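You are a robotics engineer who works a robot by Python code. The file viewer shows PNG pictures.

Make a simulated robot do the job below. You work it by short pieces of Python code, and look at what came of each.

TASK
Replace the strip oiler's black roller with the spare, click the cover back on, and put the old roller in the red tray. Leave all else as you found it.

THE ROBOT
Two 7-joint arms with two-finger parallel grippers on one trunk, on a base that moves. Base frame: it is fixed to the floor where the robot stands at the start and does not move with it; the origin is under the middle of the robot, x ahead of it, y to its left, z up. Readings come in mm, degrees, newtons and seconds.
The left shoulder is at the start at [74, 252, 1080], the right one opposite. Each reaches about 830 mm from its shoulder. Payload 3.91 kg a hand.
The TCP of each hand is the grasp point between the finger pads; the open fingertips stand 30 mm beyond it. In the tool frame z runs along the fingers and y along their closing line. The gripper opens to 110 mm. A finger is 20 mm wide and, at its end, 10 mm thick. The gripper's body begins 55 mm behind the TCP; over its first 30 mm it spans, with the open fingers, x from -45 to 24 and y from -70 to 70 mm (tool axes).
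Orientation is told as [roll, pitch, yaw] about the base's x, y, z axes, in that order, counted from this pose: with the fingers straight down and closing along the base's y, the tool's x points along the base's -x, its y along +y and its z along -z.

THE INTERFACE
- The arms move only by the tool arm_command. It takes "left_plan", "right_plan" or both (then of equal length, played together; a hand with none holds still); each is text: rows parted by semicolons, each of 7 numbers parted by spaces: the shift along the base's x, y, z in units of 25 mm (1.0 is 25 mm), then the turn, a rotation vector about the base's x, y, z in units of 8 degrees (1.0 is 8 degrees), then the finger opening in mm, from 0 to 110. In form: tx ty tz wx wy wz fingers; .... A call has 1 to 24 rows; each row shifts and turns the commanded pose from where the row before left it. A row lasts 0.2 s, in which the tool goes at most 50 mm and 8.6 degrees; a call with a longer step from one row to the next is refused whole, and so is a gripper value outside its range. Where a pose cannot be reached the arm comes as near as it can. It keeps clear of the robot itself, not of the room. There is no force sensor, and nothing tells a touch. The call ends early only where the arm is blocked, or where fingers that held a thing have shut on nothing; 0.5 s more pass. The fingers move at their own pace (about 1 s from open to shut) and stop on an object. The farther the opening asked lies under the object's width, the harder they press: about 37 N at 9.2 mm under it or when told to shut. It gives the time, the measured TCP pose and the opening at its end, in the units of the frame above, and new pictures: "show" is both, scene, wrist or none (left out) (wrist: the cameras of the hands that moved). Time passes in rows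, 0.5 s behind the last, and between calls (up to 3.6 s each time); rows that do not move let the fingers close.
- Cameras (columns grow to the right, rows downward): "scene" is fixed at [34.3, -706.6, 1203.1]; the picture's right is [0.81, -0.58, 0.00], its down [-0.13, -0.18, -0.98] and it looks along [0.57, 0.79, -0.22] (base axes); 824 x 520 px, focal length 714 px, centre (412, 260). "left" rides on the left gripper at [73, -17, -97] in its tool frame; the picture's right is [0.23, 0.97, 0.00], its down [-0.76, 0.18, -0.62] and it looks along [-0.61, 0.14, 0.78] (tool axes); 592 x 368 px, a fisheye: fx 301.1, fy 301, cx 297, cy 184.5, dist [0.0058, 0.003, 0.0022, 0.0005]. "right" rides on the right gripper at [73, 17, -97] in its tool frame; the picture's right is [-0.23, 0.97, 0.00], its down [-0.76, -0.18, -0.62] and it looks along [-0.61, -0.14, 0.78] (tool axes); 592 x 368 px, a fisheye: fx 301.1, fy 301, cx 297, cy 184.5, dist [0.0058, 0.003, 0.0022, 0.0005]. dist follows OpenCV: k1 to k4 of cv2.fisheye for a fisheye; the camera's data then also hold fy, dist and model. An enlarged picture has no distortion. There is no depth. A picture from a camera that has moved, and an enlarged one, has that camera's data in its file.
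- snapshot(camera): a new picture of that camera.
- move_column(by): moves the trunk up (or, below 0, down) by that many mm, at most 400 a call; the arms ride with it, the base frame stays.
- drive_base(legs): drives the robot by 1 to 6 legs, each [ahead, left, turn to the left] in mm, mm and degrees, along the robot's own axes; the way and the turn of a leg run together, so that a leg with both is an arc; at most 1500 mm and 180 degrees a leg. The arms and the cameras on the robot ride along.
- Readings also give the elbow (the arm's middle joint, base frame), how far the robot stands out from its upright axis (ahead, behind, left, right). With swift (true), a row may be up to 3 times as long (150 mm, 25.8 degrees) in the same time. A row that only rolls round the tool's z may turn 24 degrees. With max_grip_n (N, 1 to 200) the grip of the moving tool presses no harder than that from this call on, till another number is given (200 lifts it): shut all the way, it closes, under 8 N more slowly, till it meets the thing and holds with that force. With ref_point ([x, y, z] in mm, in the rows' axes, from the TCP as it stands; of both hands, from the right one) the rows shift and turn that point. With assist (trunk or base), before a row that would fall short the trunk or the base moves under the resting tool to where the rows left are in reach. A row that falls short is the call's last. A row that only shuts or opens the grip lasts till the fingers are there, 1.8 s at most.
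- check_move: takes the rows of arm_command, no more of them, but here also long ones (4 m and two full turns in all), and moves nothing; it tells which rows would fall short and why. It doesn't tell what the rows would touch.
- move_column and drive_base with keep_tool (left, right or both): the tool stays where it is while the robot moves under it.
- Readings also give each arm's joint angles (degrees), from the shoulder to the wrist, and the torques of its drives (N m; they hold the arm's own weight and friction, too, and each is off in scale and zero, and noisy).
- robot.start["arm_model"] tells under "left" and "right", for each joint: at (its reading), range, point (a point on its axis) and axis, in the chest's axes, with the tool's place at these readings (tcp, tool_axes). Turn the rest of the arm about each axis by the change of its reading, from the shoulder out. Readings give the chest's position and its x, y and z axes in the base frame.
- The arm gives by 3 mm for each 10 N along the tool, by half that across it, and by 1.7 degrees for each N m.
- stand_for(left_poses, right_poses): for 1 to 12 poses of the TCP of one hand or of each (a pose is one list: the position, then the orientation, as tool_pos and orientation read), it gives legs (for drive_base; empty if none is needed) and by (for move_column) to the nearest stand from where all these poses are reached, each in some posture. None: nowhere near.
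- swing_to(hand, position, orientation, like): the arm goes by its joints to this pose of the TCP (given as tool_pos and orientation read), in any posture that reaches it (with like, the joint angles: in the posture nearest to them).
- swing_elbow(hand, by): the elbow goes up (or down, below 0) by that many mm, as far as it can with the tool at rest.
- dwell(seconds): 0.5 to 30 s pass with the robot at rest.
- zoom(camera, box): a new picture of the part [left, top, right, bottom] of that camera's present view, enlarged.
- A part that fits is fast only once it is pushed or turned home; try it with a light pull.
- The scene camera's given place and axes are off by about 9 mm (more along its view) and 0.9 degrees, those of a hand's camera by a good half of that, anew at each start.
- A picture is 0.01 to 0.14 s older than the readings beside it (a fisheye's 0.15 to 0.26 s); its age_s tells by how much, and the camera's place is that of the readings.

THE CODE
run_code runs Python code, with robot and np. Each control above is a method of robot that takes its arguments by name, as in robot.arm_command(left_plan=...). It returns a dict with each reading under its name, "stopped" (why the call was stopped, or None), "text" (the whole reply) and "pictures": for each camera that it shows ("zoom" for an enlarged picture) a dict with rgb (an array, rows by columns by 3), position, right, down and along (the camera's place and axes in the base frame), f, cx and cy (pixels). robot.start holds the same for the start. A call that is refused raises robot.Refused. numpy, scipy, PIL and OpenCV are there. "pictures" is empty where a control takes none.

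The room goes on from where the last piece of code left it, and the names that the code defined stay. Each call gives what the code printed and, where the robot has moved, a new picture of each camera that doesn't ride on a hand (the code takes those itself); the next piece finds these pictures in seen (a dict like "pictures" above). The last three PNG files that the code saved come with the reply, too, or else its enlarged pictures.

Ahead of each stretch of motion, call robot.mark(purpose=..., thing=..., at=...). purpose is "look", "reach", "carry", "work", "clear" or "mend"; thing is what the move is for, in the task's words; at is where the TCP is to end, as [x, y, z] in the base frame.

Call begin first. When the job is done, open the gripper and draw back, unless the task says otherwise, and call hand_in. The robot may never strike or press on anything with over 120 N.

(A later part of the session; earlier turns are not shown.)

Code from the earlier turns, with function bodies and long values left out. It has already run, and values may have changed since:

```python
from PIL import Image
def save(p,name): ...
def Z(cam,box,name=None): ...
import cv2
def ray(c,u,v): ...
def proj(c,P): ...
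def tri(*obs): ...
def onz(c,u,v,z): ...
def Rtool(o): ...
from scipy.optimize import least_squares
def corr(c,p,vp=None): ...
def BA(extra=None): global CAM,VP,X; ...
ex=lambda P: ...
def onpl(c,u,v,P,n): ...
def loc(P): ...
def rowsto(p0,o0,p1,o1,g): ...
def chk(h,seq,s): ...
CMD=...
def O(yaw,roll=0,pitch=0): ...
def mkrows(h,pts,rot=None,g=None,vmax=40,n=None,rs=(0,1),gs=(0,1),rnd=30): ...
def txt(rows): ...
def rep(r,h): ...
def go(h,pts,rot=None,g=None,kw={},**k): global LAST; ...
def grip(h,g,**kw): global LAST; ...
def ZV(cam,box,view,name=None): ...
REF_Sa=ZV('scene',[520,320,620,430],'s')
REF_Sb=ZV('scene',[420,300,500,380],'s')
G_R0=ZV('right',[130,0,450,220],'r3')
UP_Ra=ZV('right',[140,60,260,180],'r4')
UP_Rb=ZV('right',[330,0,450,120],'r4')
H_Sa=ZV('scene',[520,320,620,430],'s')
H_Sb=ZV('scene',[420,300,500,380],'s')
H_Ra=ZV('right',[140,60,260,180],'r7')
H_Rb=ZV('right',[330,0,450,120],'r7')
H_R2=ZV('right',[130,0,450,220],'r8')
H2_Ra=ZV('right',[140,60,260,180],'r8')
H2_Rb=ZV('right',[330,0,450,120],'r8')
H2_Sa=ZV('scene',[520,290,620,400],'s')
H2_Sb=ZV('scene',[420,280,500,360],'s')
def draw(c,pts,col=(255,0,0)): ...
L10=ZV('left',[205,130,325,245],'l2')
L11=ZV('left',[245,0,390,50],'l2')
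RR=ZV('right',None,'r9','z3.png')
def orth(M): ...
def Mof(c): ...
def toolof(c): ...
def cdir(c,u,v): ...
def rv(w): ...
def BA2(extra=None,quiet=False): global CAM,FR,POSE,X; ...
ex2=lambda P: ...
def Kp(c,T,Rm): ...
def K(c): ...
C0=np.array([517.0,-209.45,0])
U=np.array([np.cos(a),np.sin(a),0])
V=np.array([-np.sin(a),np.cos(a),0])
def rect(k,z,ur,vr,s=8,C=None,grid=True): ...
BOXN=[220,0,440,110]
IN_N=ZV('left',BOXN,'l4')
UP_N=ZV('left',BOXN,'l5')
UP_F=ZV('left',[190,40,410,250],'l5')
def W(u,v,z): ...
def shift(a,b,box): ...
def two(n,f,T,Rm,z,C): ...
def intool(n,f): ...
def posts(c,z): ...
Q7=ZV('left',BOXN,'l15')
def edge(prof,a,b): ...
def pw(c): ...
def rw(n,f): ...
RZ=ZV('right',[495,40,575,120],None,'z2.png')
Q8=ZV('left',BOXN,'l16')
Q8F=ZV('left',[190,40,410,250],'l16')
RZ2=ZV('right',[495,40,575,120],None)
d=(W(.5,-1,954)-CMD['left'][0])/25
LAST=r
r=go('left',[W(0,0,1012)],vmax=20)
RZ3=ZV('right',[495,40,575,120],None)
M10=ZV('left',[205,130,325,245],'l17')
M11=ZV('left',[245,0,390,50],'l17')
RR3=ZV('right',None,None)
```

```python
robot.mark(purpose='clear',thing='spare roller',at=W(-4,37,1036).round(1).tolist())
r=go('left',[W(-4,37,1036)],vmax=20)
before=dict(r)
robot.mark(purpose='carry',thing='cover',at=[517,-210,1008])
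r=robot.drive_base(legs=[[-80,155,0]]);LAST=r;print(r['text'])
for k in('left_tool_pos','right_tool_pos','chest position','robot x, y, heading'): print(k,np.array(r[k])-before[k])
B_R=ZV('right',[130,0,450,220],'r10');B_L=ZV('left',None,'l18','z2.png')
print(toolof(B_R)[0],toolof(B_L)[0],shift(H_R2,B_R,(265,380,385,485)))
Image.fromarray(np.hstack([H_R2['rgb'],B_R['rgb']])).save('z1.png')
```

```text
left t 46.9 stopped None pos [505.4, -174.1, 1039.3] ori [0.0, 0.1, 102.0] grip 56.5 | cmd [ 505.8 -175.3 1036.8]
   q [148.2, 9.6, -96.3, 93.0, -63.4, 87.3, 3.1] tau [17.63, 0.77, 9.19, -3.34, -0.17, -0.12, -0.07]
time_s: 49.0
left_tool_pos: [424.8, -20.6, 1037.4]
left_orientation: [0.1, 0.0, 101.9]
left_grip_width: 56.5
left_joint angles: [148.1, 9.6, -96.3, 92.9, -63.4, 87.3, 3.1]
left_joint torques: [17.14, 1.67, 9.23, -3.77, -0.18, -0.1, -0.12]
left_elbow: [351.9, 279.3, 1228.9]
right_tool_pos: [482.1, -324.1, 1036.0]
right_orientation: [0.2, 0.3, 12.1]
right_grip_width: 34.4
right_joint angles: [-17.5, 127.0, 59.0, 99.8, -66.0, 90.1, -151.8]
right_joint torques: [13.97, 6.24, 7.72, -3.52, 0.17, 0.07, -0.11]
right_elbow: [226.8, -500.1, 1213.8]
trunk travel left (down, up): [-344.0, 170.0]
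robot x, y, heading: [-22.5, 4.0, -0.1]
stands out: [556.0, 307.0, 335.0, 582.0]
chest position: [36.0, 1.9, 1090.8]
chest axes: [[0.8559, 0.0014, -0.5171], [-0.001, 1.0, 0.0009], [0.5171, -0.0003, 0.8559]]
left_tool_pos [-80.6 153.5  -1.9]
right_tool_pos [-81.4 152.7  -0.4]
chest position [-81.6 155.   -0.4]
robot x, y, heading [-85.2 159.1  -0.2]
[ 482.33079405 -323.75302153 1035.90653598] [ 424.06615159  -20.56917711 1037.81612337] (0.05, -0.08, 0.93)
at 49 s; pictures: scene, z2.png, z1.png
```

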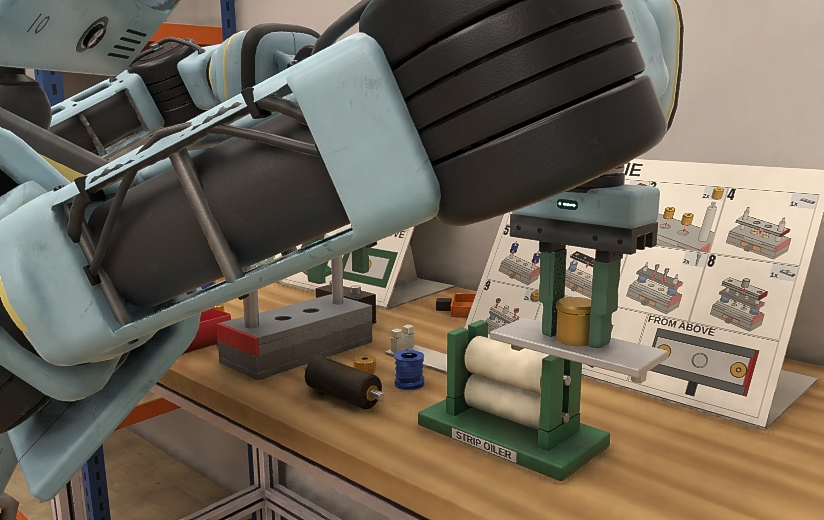

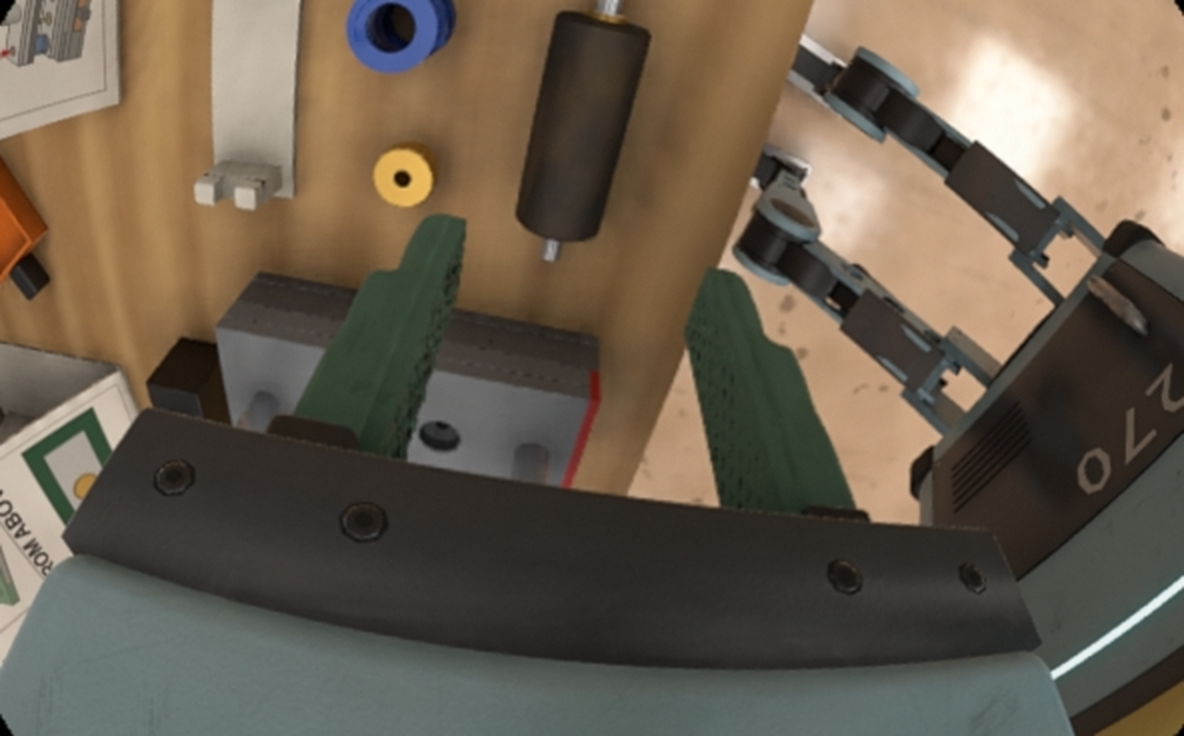

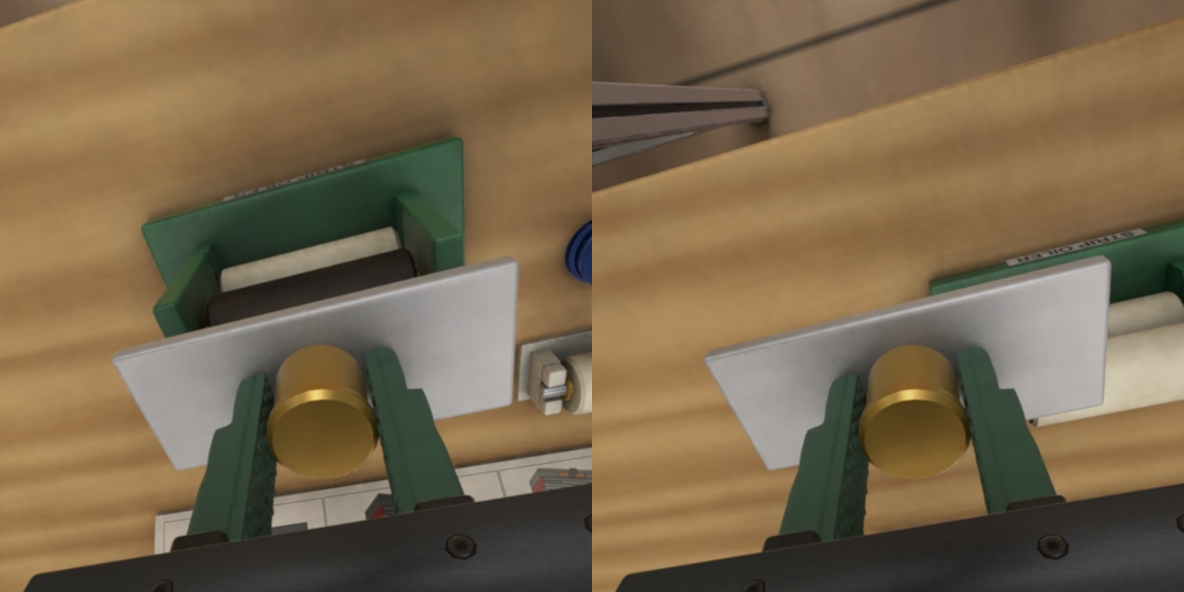

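```python
CMD['left']=[np.array([424.6,-21.5,1036.8]),O(101.9),56.]
CMD['right']=[np.array([480.7,-323.9,1038]),O(12.02),0]
ra,na=mkrows('left',[(425.9,-20.6,898.5)],O(102),n=10)
rb,nb=mkrows('right',[(516.8,-209.8,1034)],O(12),n=10)
c=robot.check_move(left_plan=txt(ra+[[0,0,0,0,0,0,56]]),right_plan=txt(rb+[[0,0,-1.4,0,0,0,0]]))['text'];print(c)
assert 'every row is in reach' in c
robot.mark(purpose='carry',thing='cover',at=[516.8,-209.8,1008])
r=robot.arm_command(left_plan=txt(ra),right_plan=txt(rb));CMD['left']=na;CMD['right']=nb;LAST=r;rep(r,'left');rep(r,'right')
C_R=ZV('right',[130,0,450,220],'r11');C_Ra=ZV('right',[140,60,260,180],'r11');C_Rb=ZV('right',[330,0,450,120],'r11')
C_Sa=ZV('scene',[520,290,620,400],'s');C_Sb=ZV('scene',[420,280,500,360],'s')
Image.fromarray(np.vstack([np.hstack([H2_Ra['rgb'],H2_Rb['rgb']]),np.hstack([C_Ra['rgb'],C_Rb['rgb']])])).save('z1.png')
Image.fromarray(np.vstack([np.hstack([b['rgb'][:,250:720],a['rgb'][:,150:620]]) for a,b in((H2_Sa,H2_Sb),(C_Sa,C_Sb))])).save('z2.png')
print('scene near corner',shift(H2_Sa,C_Sa,(335,145,420,232)),'far corner',shift(H2_Sb,C_Sb,(300,100,380,170)))
```

```text
every row is in reach
left t 51.4 stopped None pos [425.5, -18.4, 900.6] ori [0.1, 0.1, 101.9] grip 56.5 | cmd [425.9 -20.6 898.5]
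   q [137.1, 8.9, -106.1, 99.0, -75.9, 74.6, 7.8] tau [17.45, 1.61, 9.32, -1.9, -0.34, -0.32, -0.11]
right t 51.4 stopped None pos [517.1, -210.1, 1034.3] ori [0.1, 0.3, 12.1] grip 34.4 | cmd [ 516.8 -209.8 1034. ]
   q [-25.9, 143.4, 66.7, 92.1, -63.8, 87.3, -142.5] tau [16.79, 2.65, 7.3, -3.45, 0.06, 0.01, -0.05]
scene near corner (-5.75, 10.31, 0.83) far corner (-8.95, 12.41, 0.97)
at 51 s; pictures: scene, z1.png, z2.png
```

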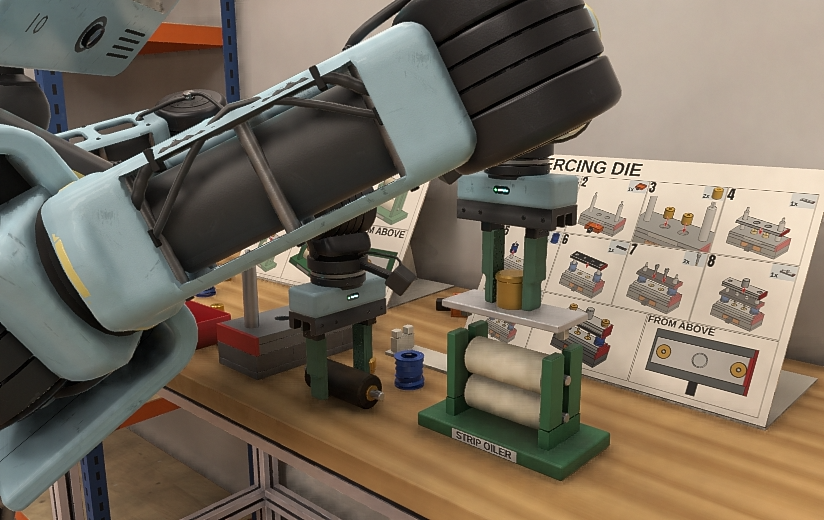

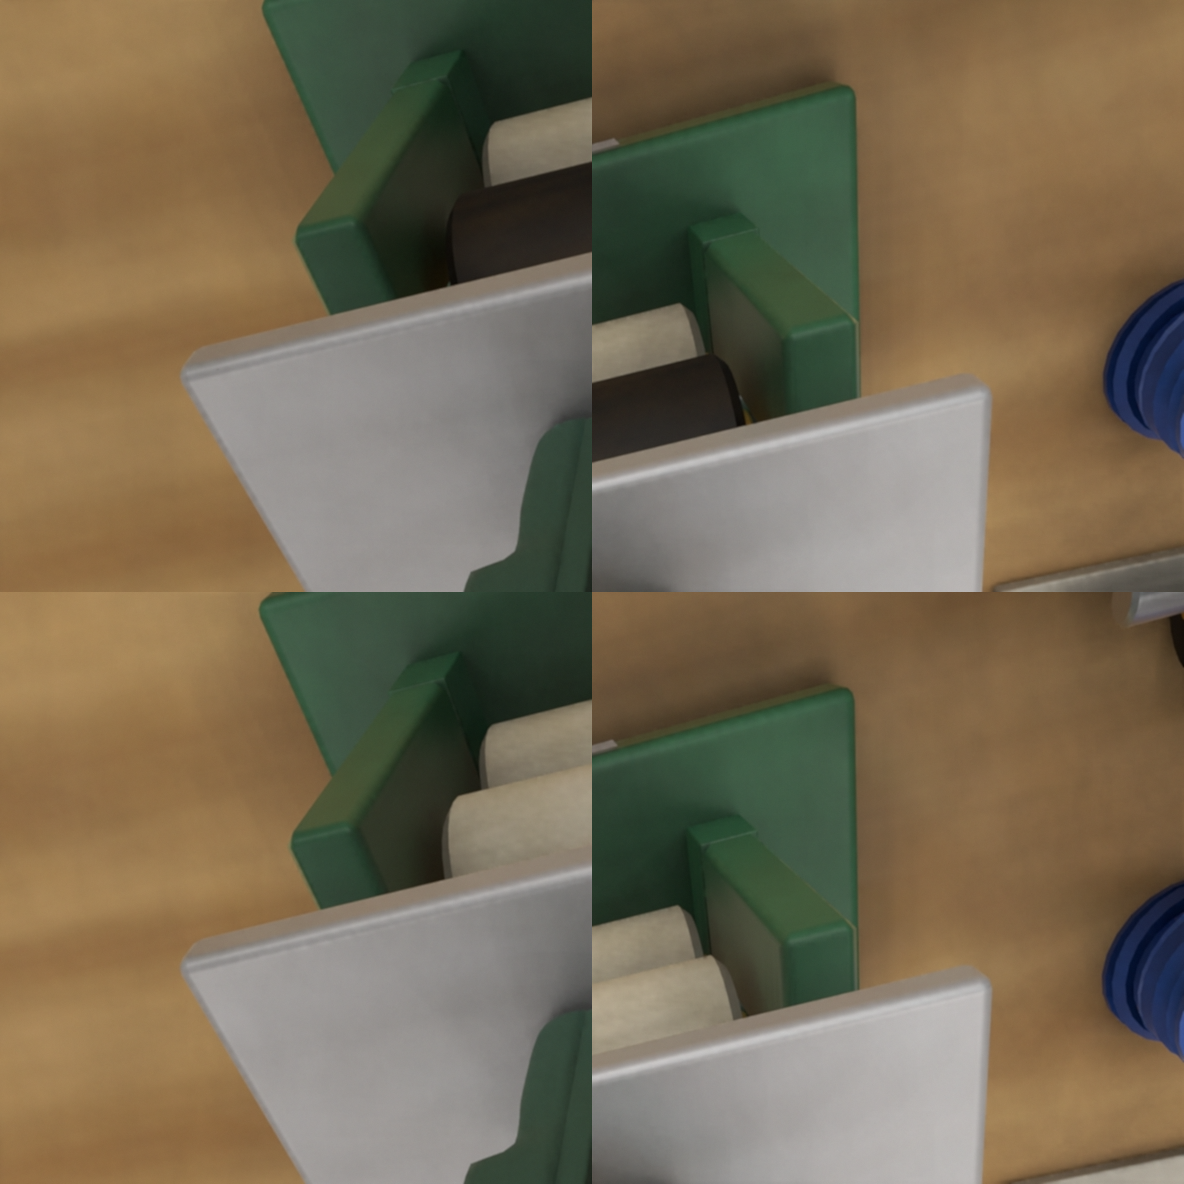

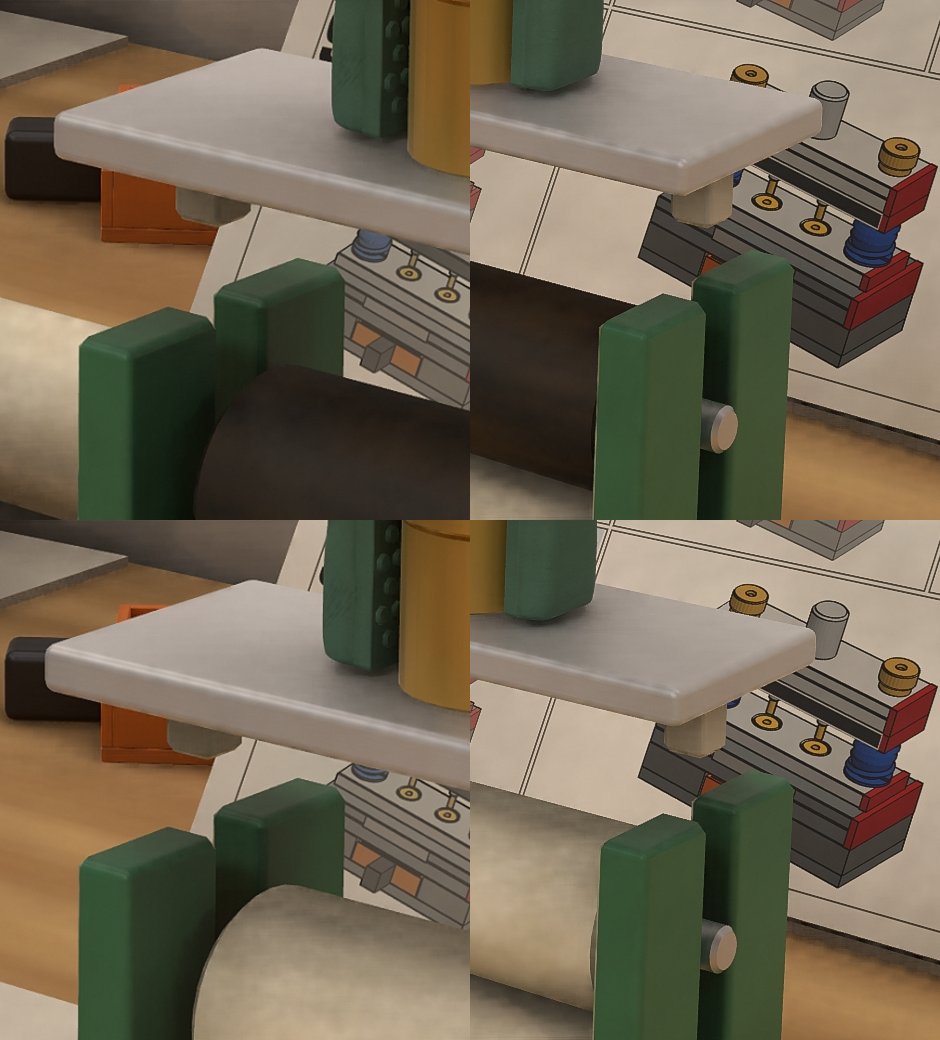

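```python
TH=np.array([517.6,-209.8,1008.3]);OH=[.12,.28,12.0]
FE=[(0,967,(-36,-24),(-70,-46)),(1,967,(-36,-24),(46,70)),(0,875,(-50,-34),(-96,-76)),(1,875,(-52,-34),(76,96))]
def rgbshift(A,B,m):
    mm=cv2.matchTemplate(B,A,cv2.TM_CCOEFF_NORMED);_,s,_,(x,y)=cv2.minMaxLoc(mm);f=lambda l,c,r:(l-r)/(2*(l-2*c+r))
    dx=f(*mm[y,x-1:x+2]) if 0<x<mm.shape[1]-1 else 0;dy=f(*mm[y-1:y+2,x]) if 0<y<mm.shape[0]-1 else 0
    return y+dy-m,x+dx-m,s
def relpose(cs,dz,show=None):
    x=np.array([0,0,dz,0,0,0.])
    pose=lambda x:(TH+x[0]*U+x[1]*V+[0,0,x[2]],Rtool(np.array(OH)+x[3:]))
    for it in range(3):
        obs=[];ims=[]
        for i,z,ur,vr in FE:
            A=rect(Kp((H_Ra,H_Rb)[i],TH,Rtool(OH)),z,ur,vr,8,grid=False);k=Kp(cs[i],*pose(x))
            B=rect(k,z,(ur[0]-5,ur[1]+5),(vr[0]-5,vr[1]+5),8,grid=False);du,dv,s=rgbshift(A,B,40)
            P=C0+np.mean(ur)*U+np.mean(vr)*V+[0,0,z];obs.append((i,P,proj(k,P+du/8*U+dv/8*V),s));ims.append((A,B[40:-40,40:-40]))
        f=lambda x:np.concatenate([(proj(Kp(cs[i],*pose(x)),P)-uv)/.7 for i,P,uv,s in obs]+[x[3:5]/.12])
        sol=least_squares(f,x);x=sol.x
    print('dU,dV,dz,rpy',x.round(2),'score',[round(o[3],2) for o in obs],'res',np.abs(sol.fun).max().round(1))
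    if show: Image.fromarray(np.hstack([cv2.resize(np.vstack(p),(300,400)) for p in ims])).save(show)
    return x
relpose((H2_Ra,H2_Rb),26);relpose((UP_Ra,UP_Rb),10);x=relpose((C_Ra,C_Rb),24,'z1.png')
# the cover's place in the hand, and the clicked reference
Image.fromarray(np.vstack([np.hstack([rect(Kp(a,TH,Rtool(OH)),z,(-40,-15),(-80,-40),12),rect(Kp(b,TH,Rtool(OH)),z,(-40,-15),(40,80),12)]) for a,b,z in((H_Ra,H_Rb,967),(H_Ra,H_Rb,976),(G_R0,G_R0,967.5),(G_R0,G_R0,975.5))])).save('z2.png')
print('H vs clicked, scene',shift(REF_Sa,H_Sa,(335,145,420,190)),shift(REF_Sb,H_Sb,(300,140,380,195)))
```

```text
dU,dV,dz,rpy [-4.12  2.21 25.14 -0.93 -0.3   0.22] score [0.71, 0.85, 0.85, 1.0] res 36.9
dU,dV,dz,rpy [-2.53 -0.43  7.4  -0.07 -0.71  0.05] score [0.95, 0.97, 0.94, 1.0] res 5.9
dU,dV,dz,rpy [ 7.33 -4.16 19.96  0.91  3.7  -2.77] score [0.74, 0.53, 0.85, 0.99] res 30.8
H vs clicked, scene (-1.09, -6.08, 0.99) (-3.26, -5.86, 0.96)
at 51 s; pictures: z1.png, z2.png
```

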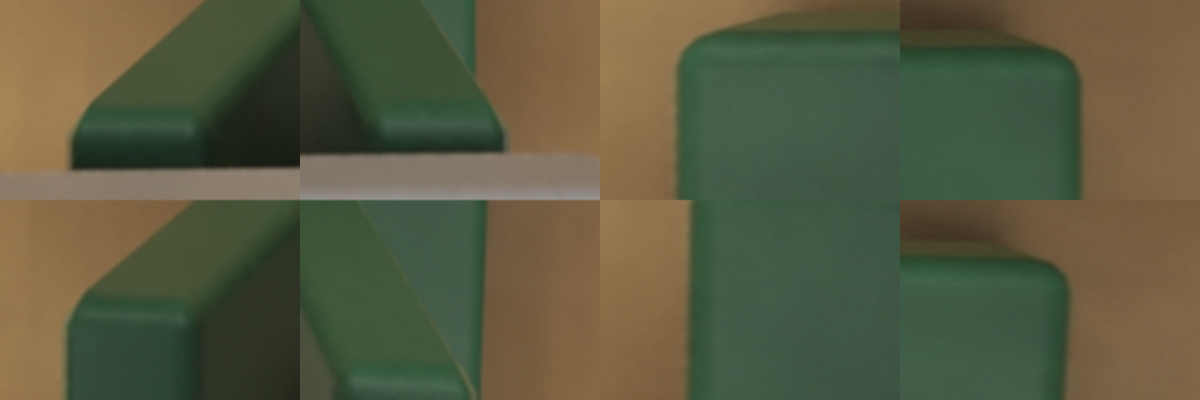

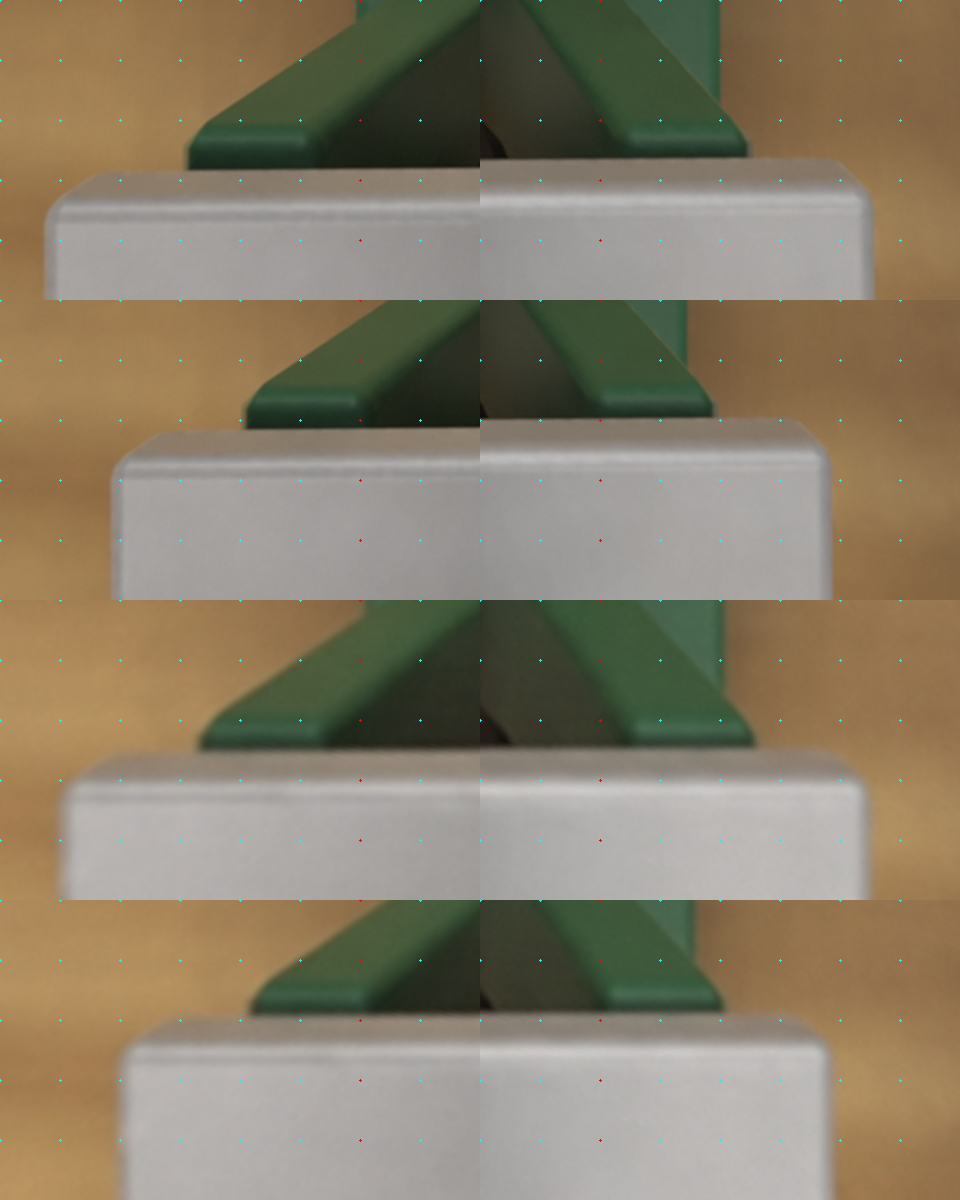

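```python
def strip(a,b,dz,z=967,ur=(-40,-15),v=(40,80)):
    T=TH+[0,0,dz];return np.hstack([rect(Kp(a,T,Rtool(OH)),z,ur,(-v[1],-v[0]),12),rect(Kp(b,T,Rtool(OH)),z,ur,v,12)])
def scene_off(a,b):
    out=[]
    for ref,c,box,P in((H_Sa,a,(325,135,400,180),X['cNR']),(H_Sb,b,(300,135,380,185),X['cNL'])):
        dx,dy,s=shift(ref,c,box);dy-=c['cy']-ref['cy'];dx-=c['cx']-ref['cx'];m=(P-ref['position'])@ref['along']/ref['f'];out.append((round(dx*m,2),round(dy*m,2),s))
    return out
print('H2',scene_off(H2_Sa,H2_Sb),'now',scene_off(C_Sa,C_Sb),'clicked',scene_off(REF_Sa,REF_Sb))
for ref,P in((H_Sa,X['cNR']),(H_Sb,X['cNL'])):
    m=(P-ref['position'])@ref['along']/ref['f'];print([((proj(K(ref),P+e*s)-proj(K(ref),P))*m/s).round(3) for e,s in((U,1),(V,1),(np.array([0,0,1.]),25))])
Image.fromarray(np.vstack([strip(H_Ra,H_Rb,0),strip(H2_Ra,H2_Rb,26),strip(C_Ra,C_Rb,24)])).save('z1.png')
```

```text
H2 [(np.float64(1.56), np.float64(-25.53), 0.96), (np.float64(0.87), np.float64(-25.91), 0.95)] now [(np.float64(0.37), np.float64(-23.54), 0.93), (np.float64(-0.59), np.float64(-23.93), 0.92)] clicked [(np.float64(0.11), np.float64(1.15), 0.97), (np.float64(0.55), np.float64(0.95), 0.97)]
[array([ 0.518, -0.261]), array([-0.869, -0.229]), array([ 0.04 , -0.947])]
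[array([ 0.634, -0.23 ]), array([-0.765, -0.202]), array([ 0.004, -0.956])]
at 51 s; pictures: z1.png
```

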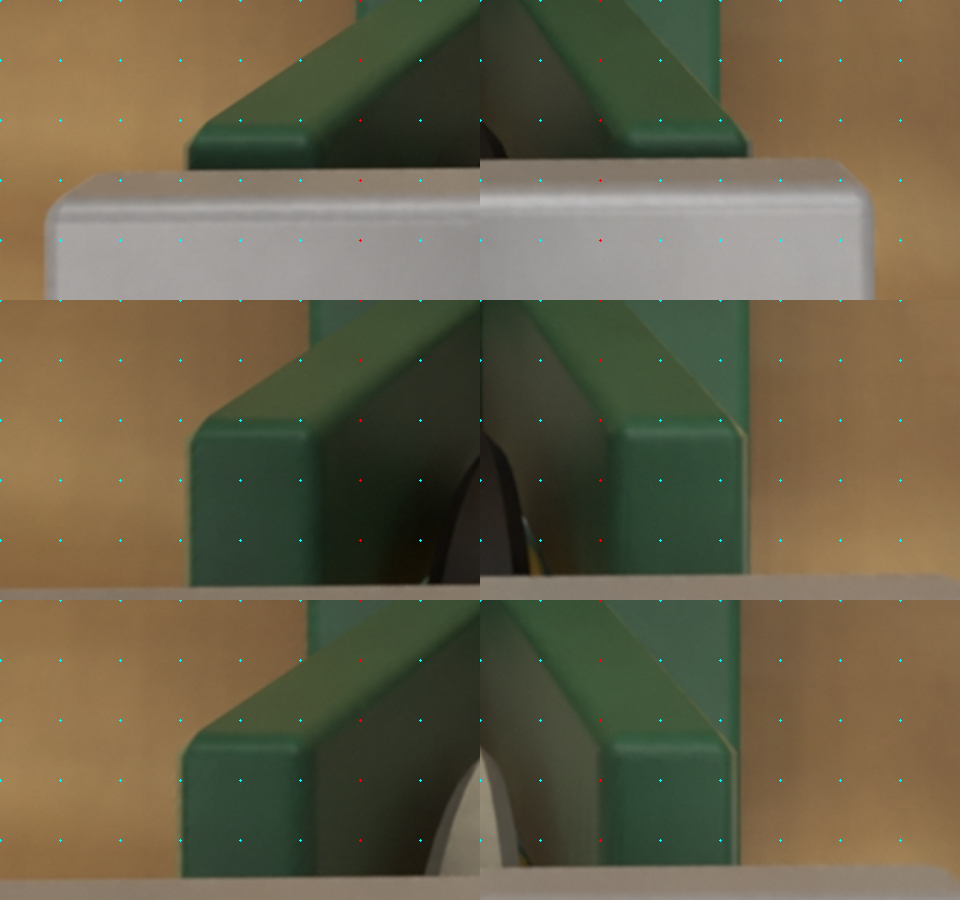

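```python
p=CMD['right'][0]+.2*U-.9*V+[0,0,-13.5]
r=go('right',[p],O(11.85),n=5)
def look(dz):
    global D_Ra,D_Rb,D_Sa,D_Sb
    D_Ra=ZV('right',[140,60,260,180],None);D_Rb=ZV('right',[330,0,450,120],None)
    D_Sa=ZV('scene',[520,320,620,430],'s');D_Sb=ZV('scene',[420,300,500,380],'s')
    o=scene_off(D_Sa,D_Sb);print([tuple(map(float,x)) for x in o])
    if dz is None: dz=-(o[0][1]+o[1][1])/2/.95
    print('dz',dz)
    Image.fromarray(np.vstack([strip(H_Ra,H_Rb,0),strip(D_Ra,D_Rb,dz)])).save('z1.png')
    Image.fromarray(np.vstack([np.hstack([b['rgb'][:,250:720],a['rgb'][:,150:620]]) for a,b in((REF_Sa,REF_Sb),(D_Sa,D_Sb))])).save('z2.png')
look(None)
```

```text
right t 52.7 stopped None pos [517.2, -209.8, 1018.1] ori [0.2, 0.3, 11.8] grip 34.4 | cmd [ 517.2 -210.6 1020.5]
   q [-26.8, 143.0, 65.7, 93.2, -64.8, 85.5, -142.2] tau [17.09, 2.23, 7.45, -2.88, 0.1, 0.1, -0.11]
[(1.07, -9.29, 0.96), (0.31, -9.22, 0.94)]
dz 9.742105263157894
at 53 s; pictures: scene, z1.png, z2.png
```

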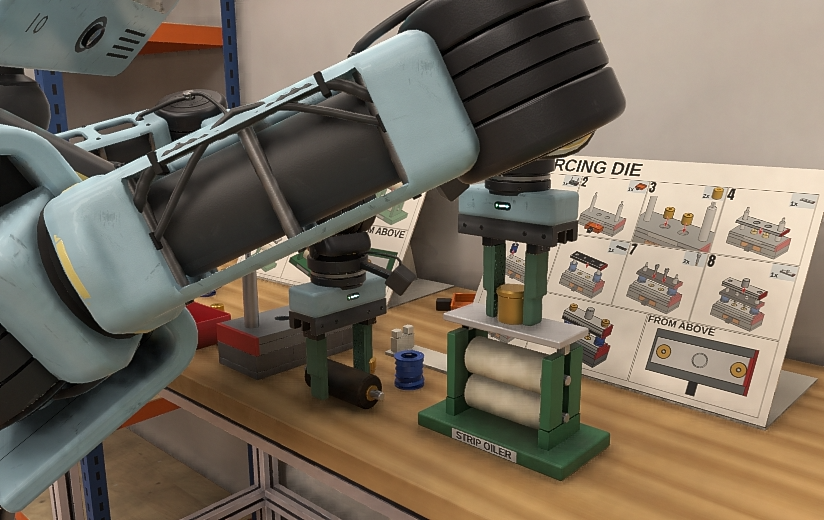

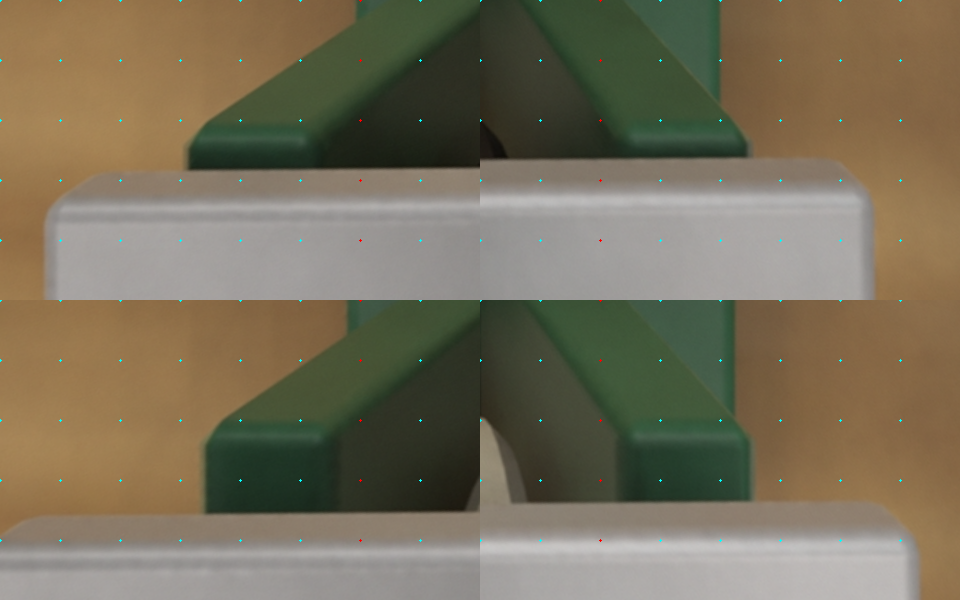

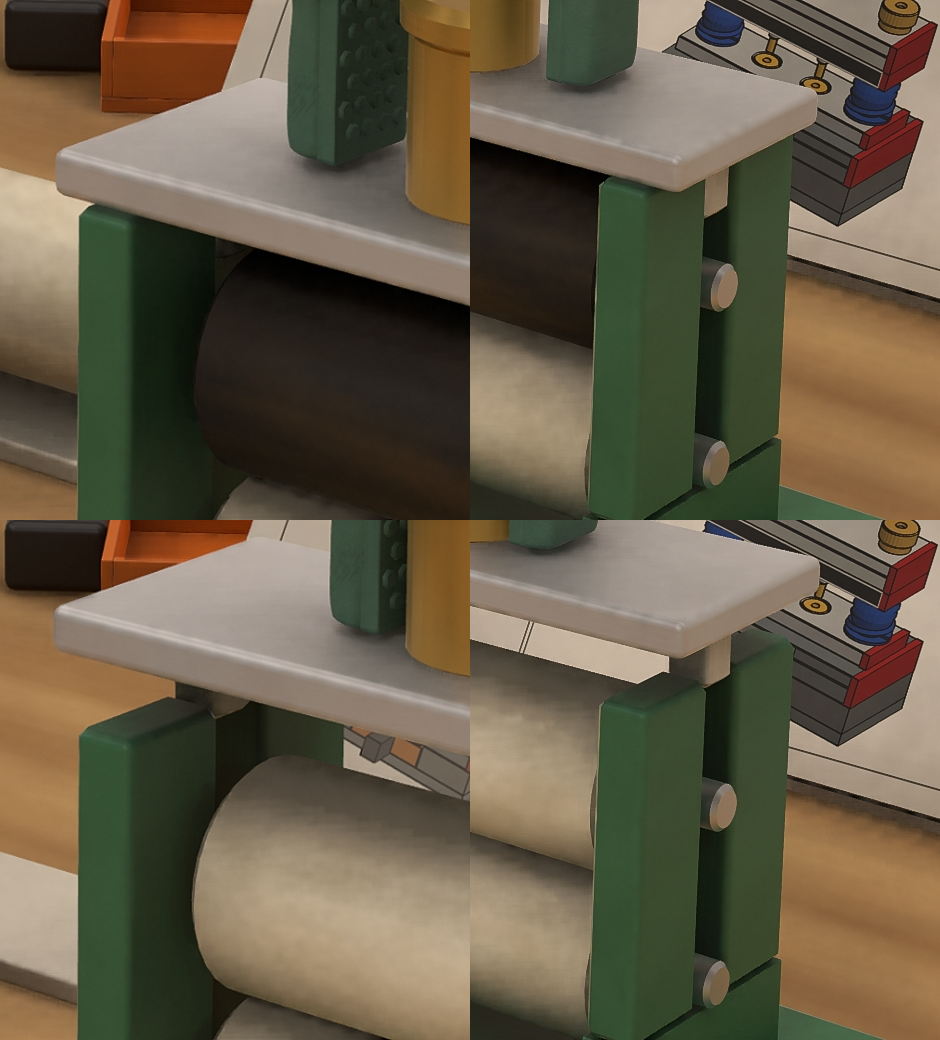

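```python
p=CMD['right'][0]-.2*U+.5*V+[0,0,-10]
r=go('right',[p],n=5)
look(None)
```

```text
right t 53.8 stopped None pos [516.8, -209.2, 1009.6] ori [0.1, 0.3, 11.7] grip 34.4 | cmd [ 516.9 -210.2 1010.5]
   q [-27.4, 142.9, 65.2, 93.9, -65.4, 84.4, -141.7] tau [15.91, 3.54, 7.43, -2.52, 0.47, 0.21, -0.09]
[(-0.32, -0.37, 0.97), (-0.08, -0.42, 0.97)]
dz 0.41578947368421054
at 54 s; pictures: scene, z1.png, z2.png
```

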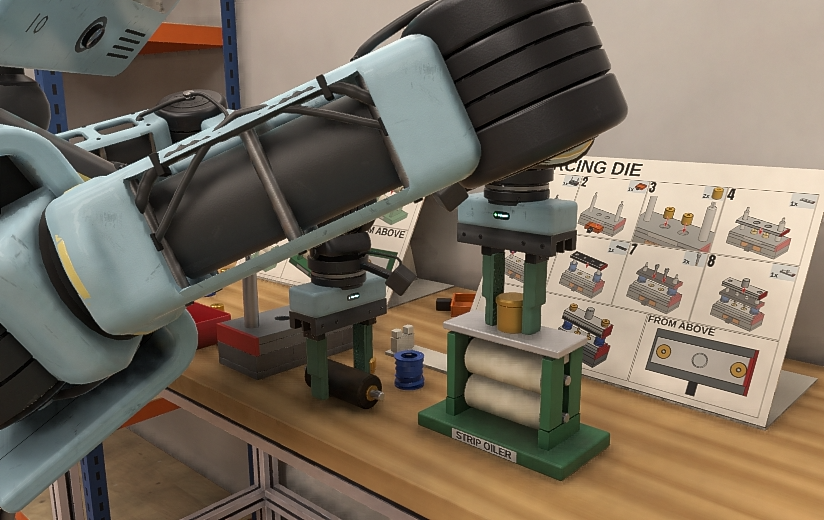

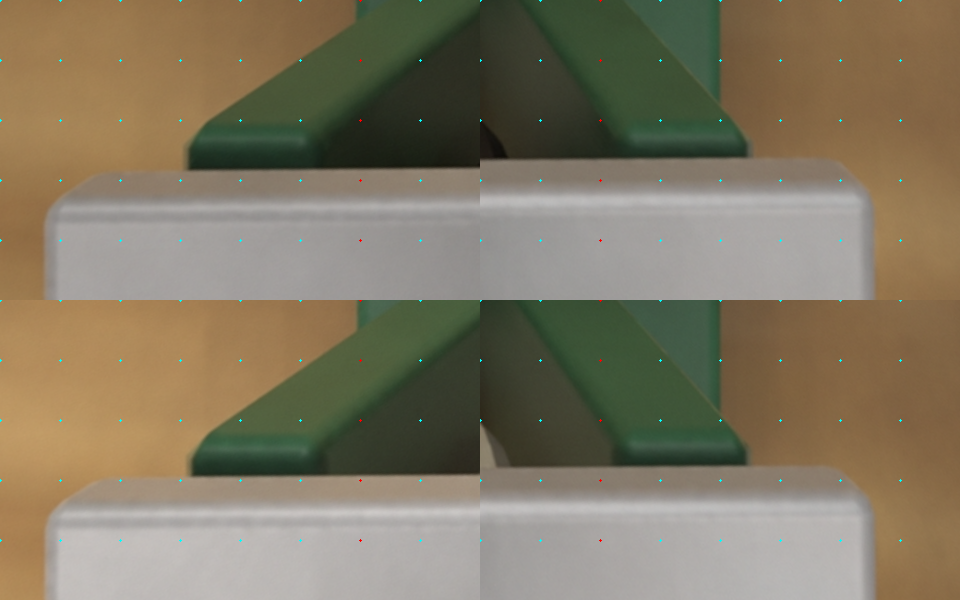

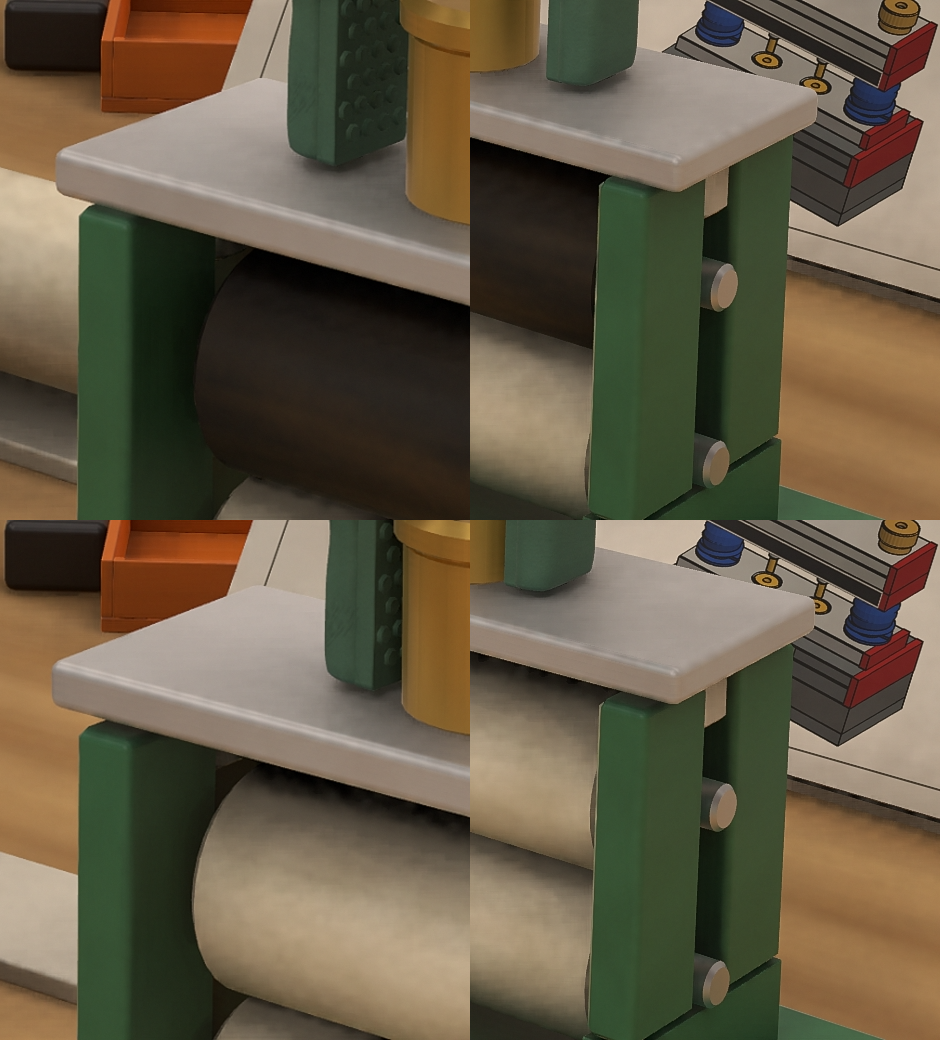

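```python
p=CMD['right'][0]-.4*V+[0,0,-7.5]
robot.mark(purpose='work',thing='cover',at=p.round(1).tolist())
r=go('right',[p],n=5)
look(None)
print('in hand',shift(H_Ra,D_Ra,(170,345,260,420)),shift(H_Rb,D_Rb,(340,365,410,440)))
```

```text
right t 54.9 stopped None pos [518.2, -209.5, 1007.2] ori [0.2, 0.3, 11.8] grip 34.4 | cmd [ 517.  -210.6 1003. ]
   q [-27.6, 143.0, 65.0, 93.7, -65.5, 84.1, -141.9] tau [12.34, 3.85, 5.56, -0.17, 1.03, 0.06, -0.12]
[(0.3, 1.14, 0.97), (0.47, 0.99, 0.97)]
dz -1.1210526315789473
in hand (0.24, -0.49, 0.99) (0.65, 1.02, 0.99)
at 55 s; pictures: scene, z1.png, z2.png
```

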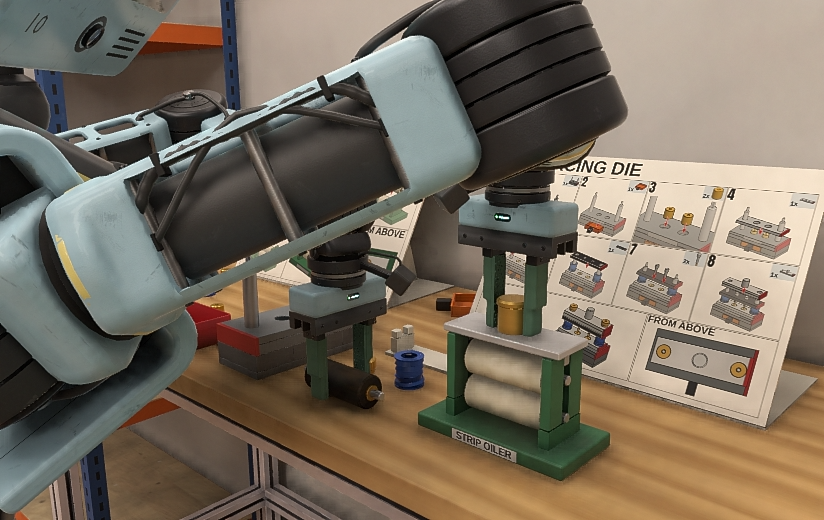

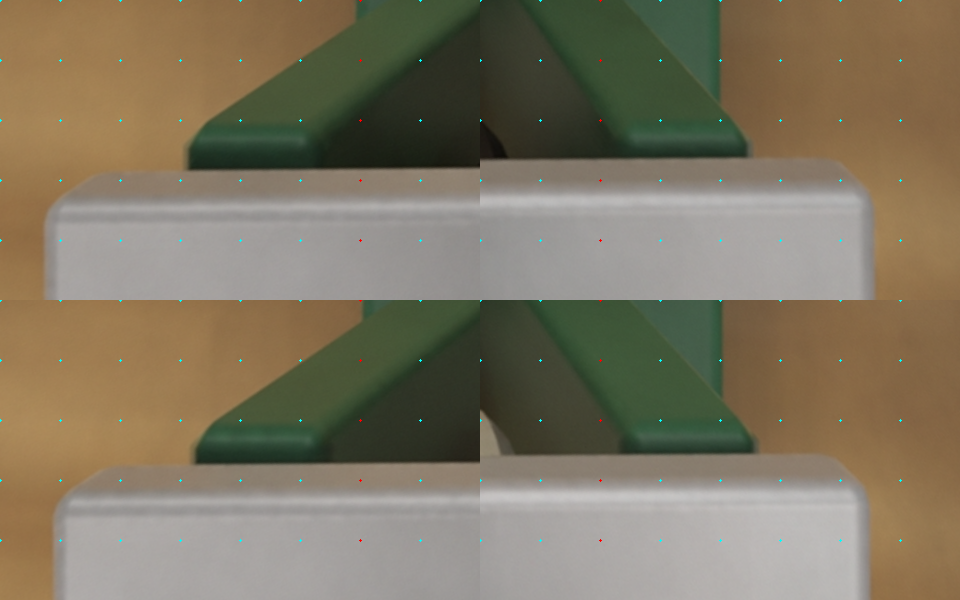

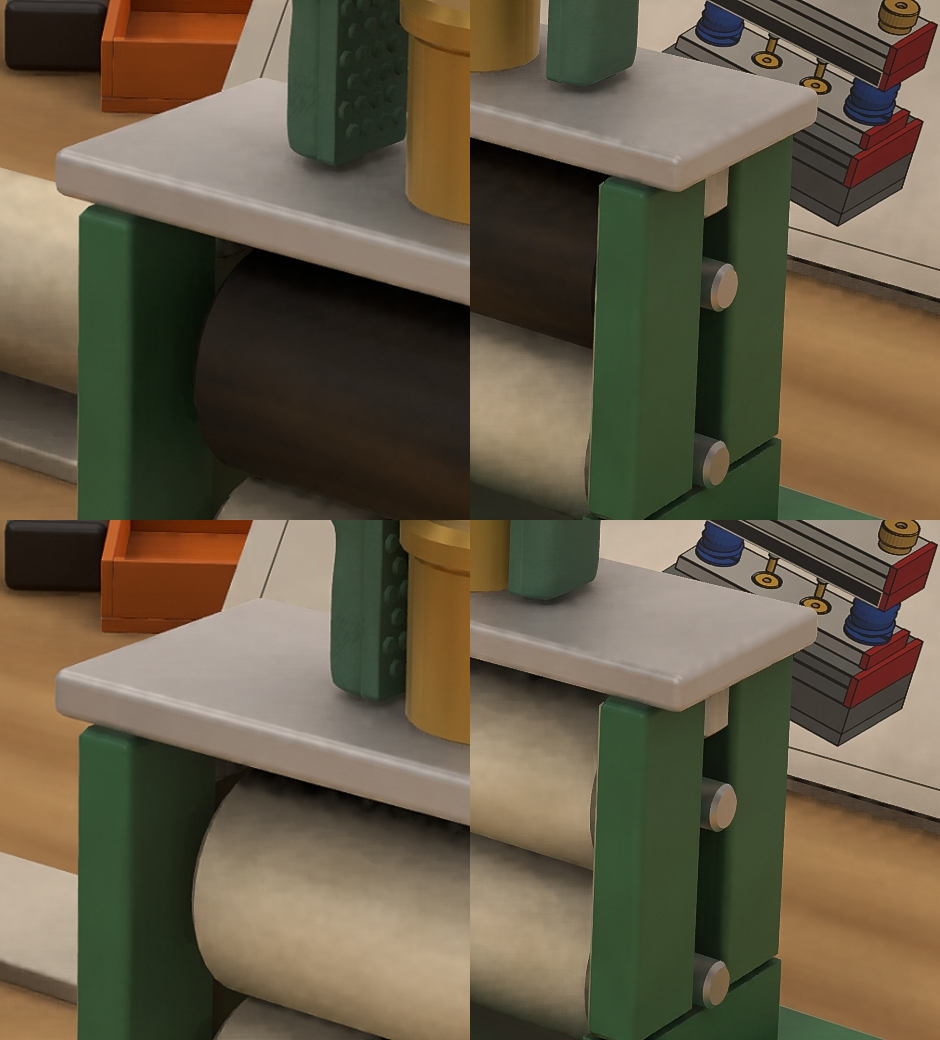

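```python
p=CMD['right'][0]+[0,0,7.0]
robot.mark(purpose='work',thing='cover',at=p.round(1).tolist())
r=go('right',[p],n=6)
look(None)
print('in hand',shift(H_Ra,D_Ra,(170,345,260,420)),shift(H_Rb,D_Rb,(340,365,410,440)))
P3=ZV('left',BOXN,None);P3F=ZV('left',[190,40,410,250],None)
Image.fromarray(np.vstack([intool(UP_N,UP_F),intool(P3,P3F)])).save('z1.png')
```

```text
right t 56.2 stopped None pos [518.2, -209.5, 1007.2] ori [0.2, 0.3, 11.8] grip 34.4 | cmd [ 517.  -210.6 1010. ]
   q [-27.4, 143.0, 65.0, 93.9, -65.4, 84.1, -141.8] tau [16.66, 3.29, 8.33, -2.24, 1.04, 0.34, -0.15]
[(0.29, 1.17, 0.97), (0.48, 0.98, 0.97)]
dz -1.131578947368421
in hand (0.29, -0.63, 0.99) (0.66, 0.86, 0.99)
at 56 s; pictures: scene, z2.png, z1.png
```

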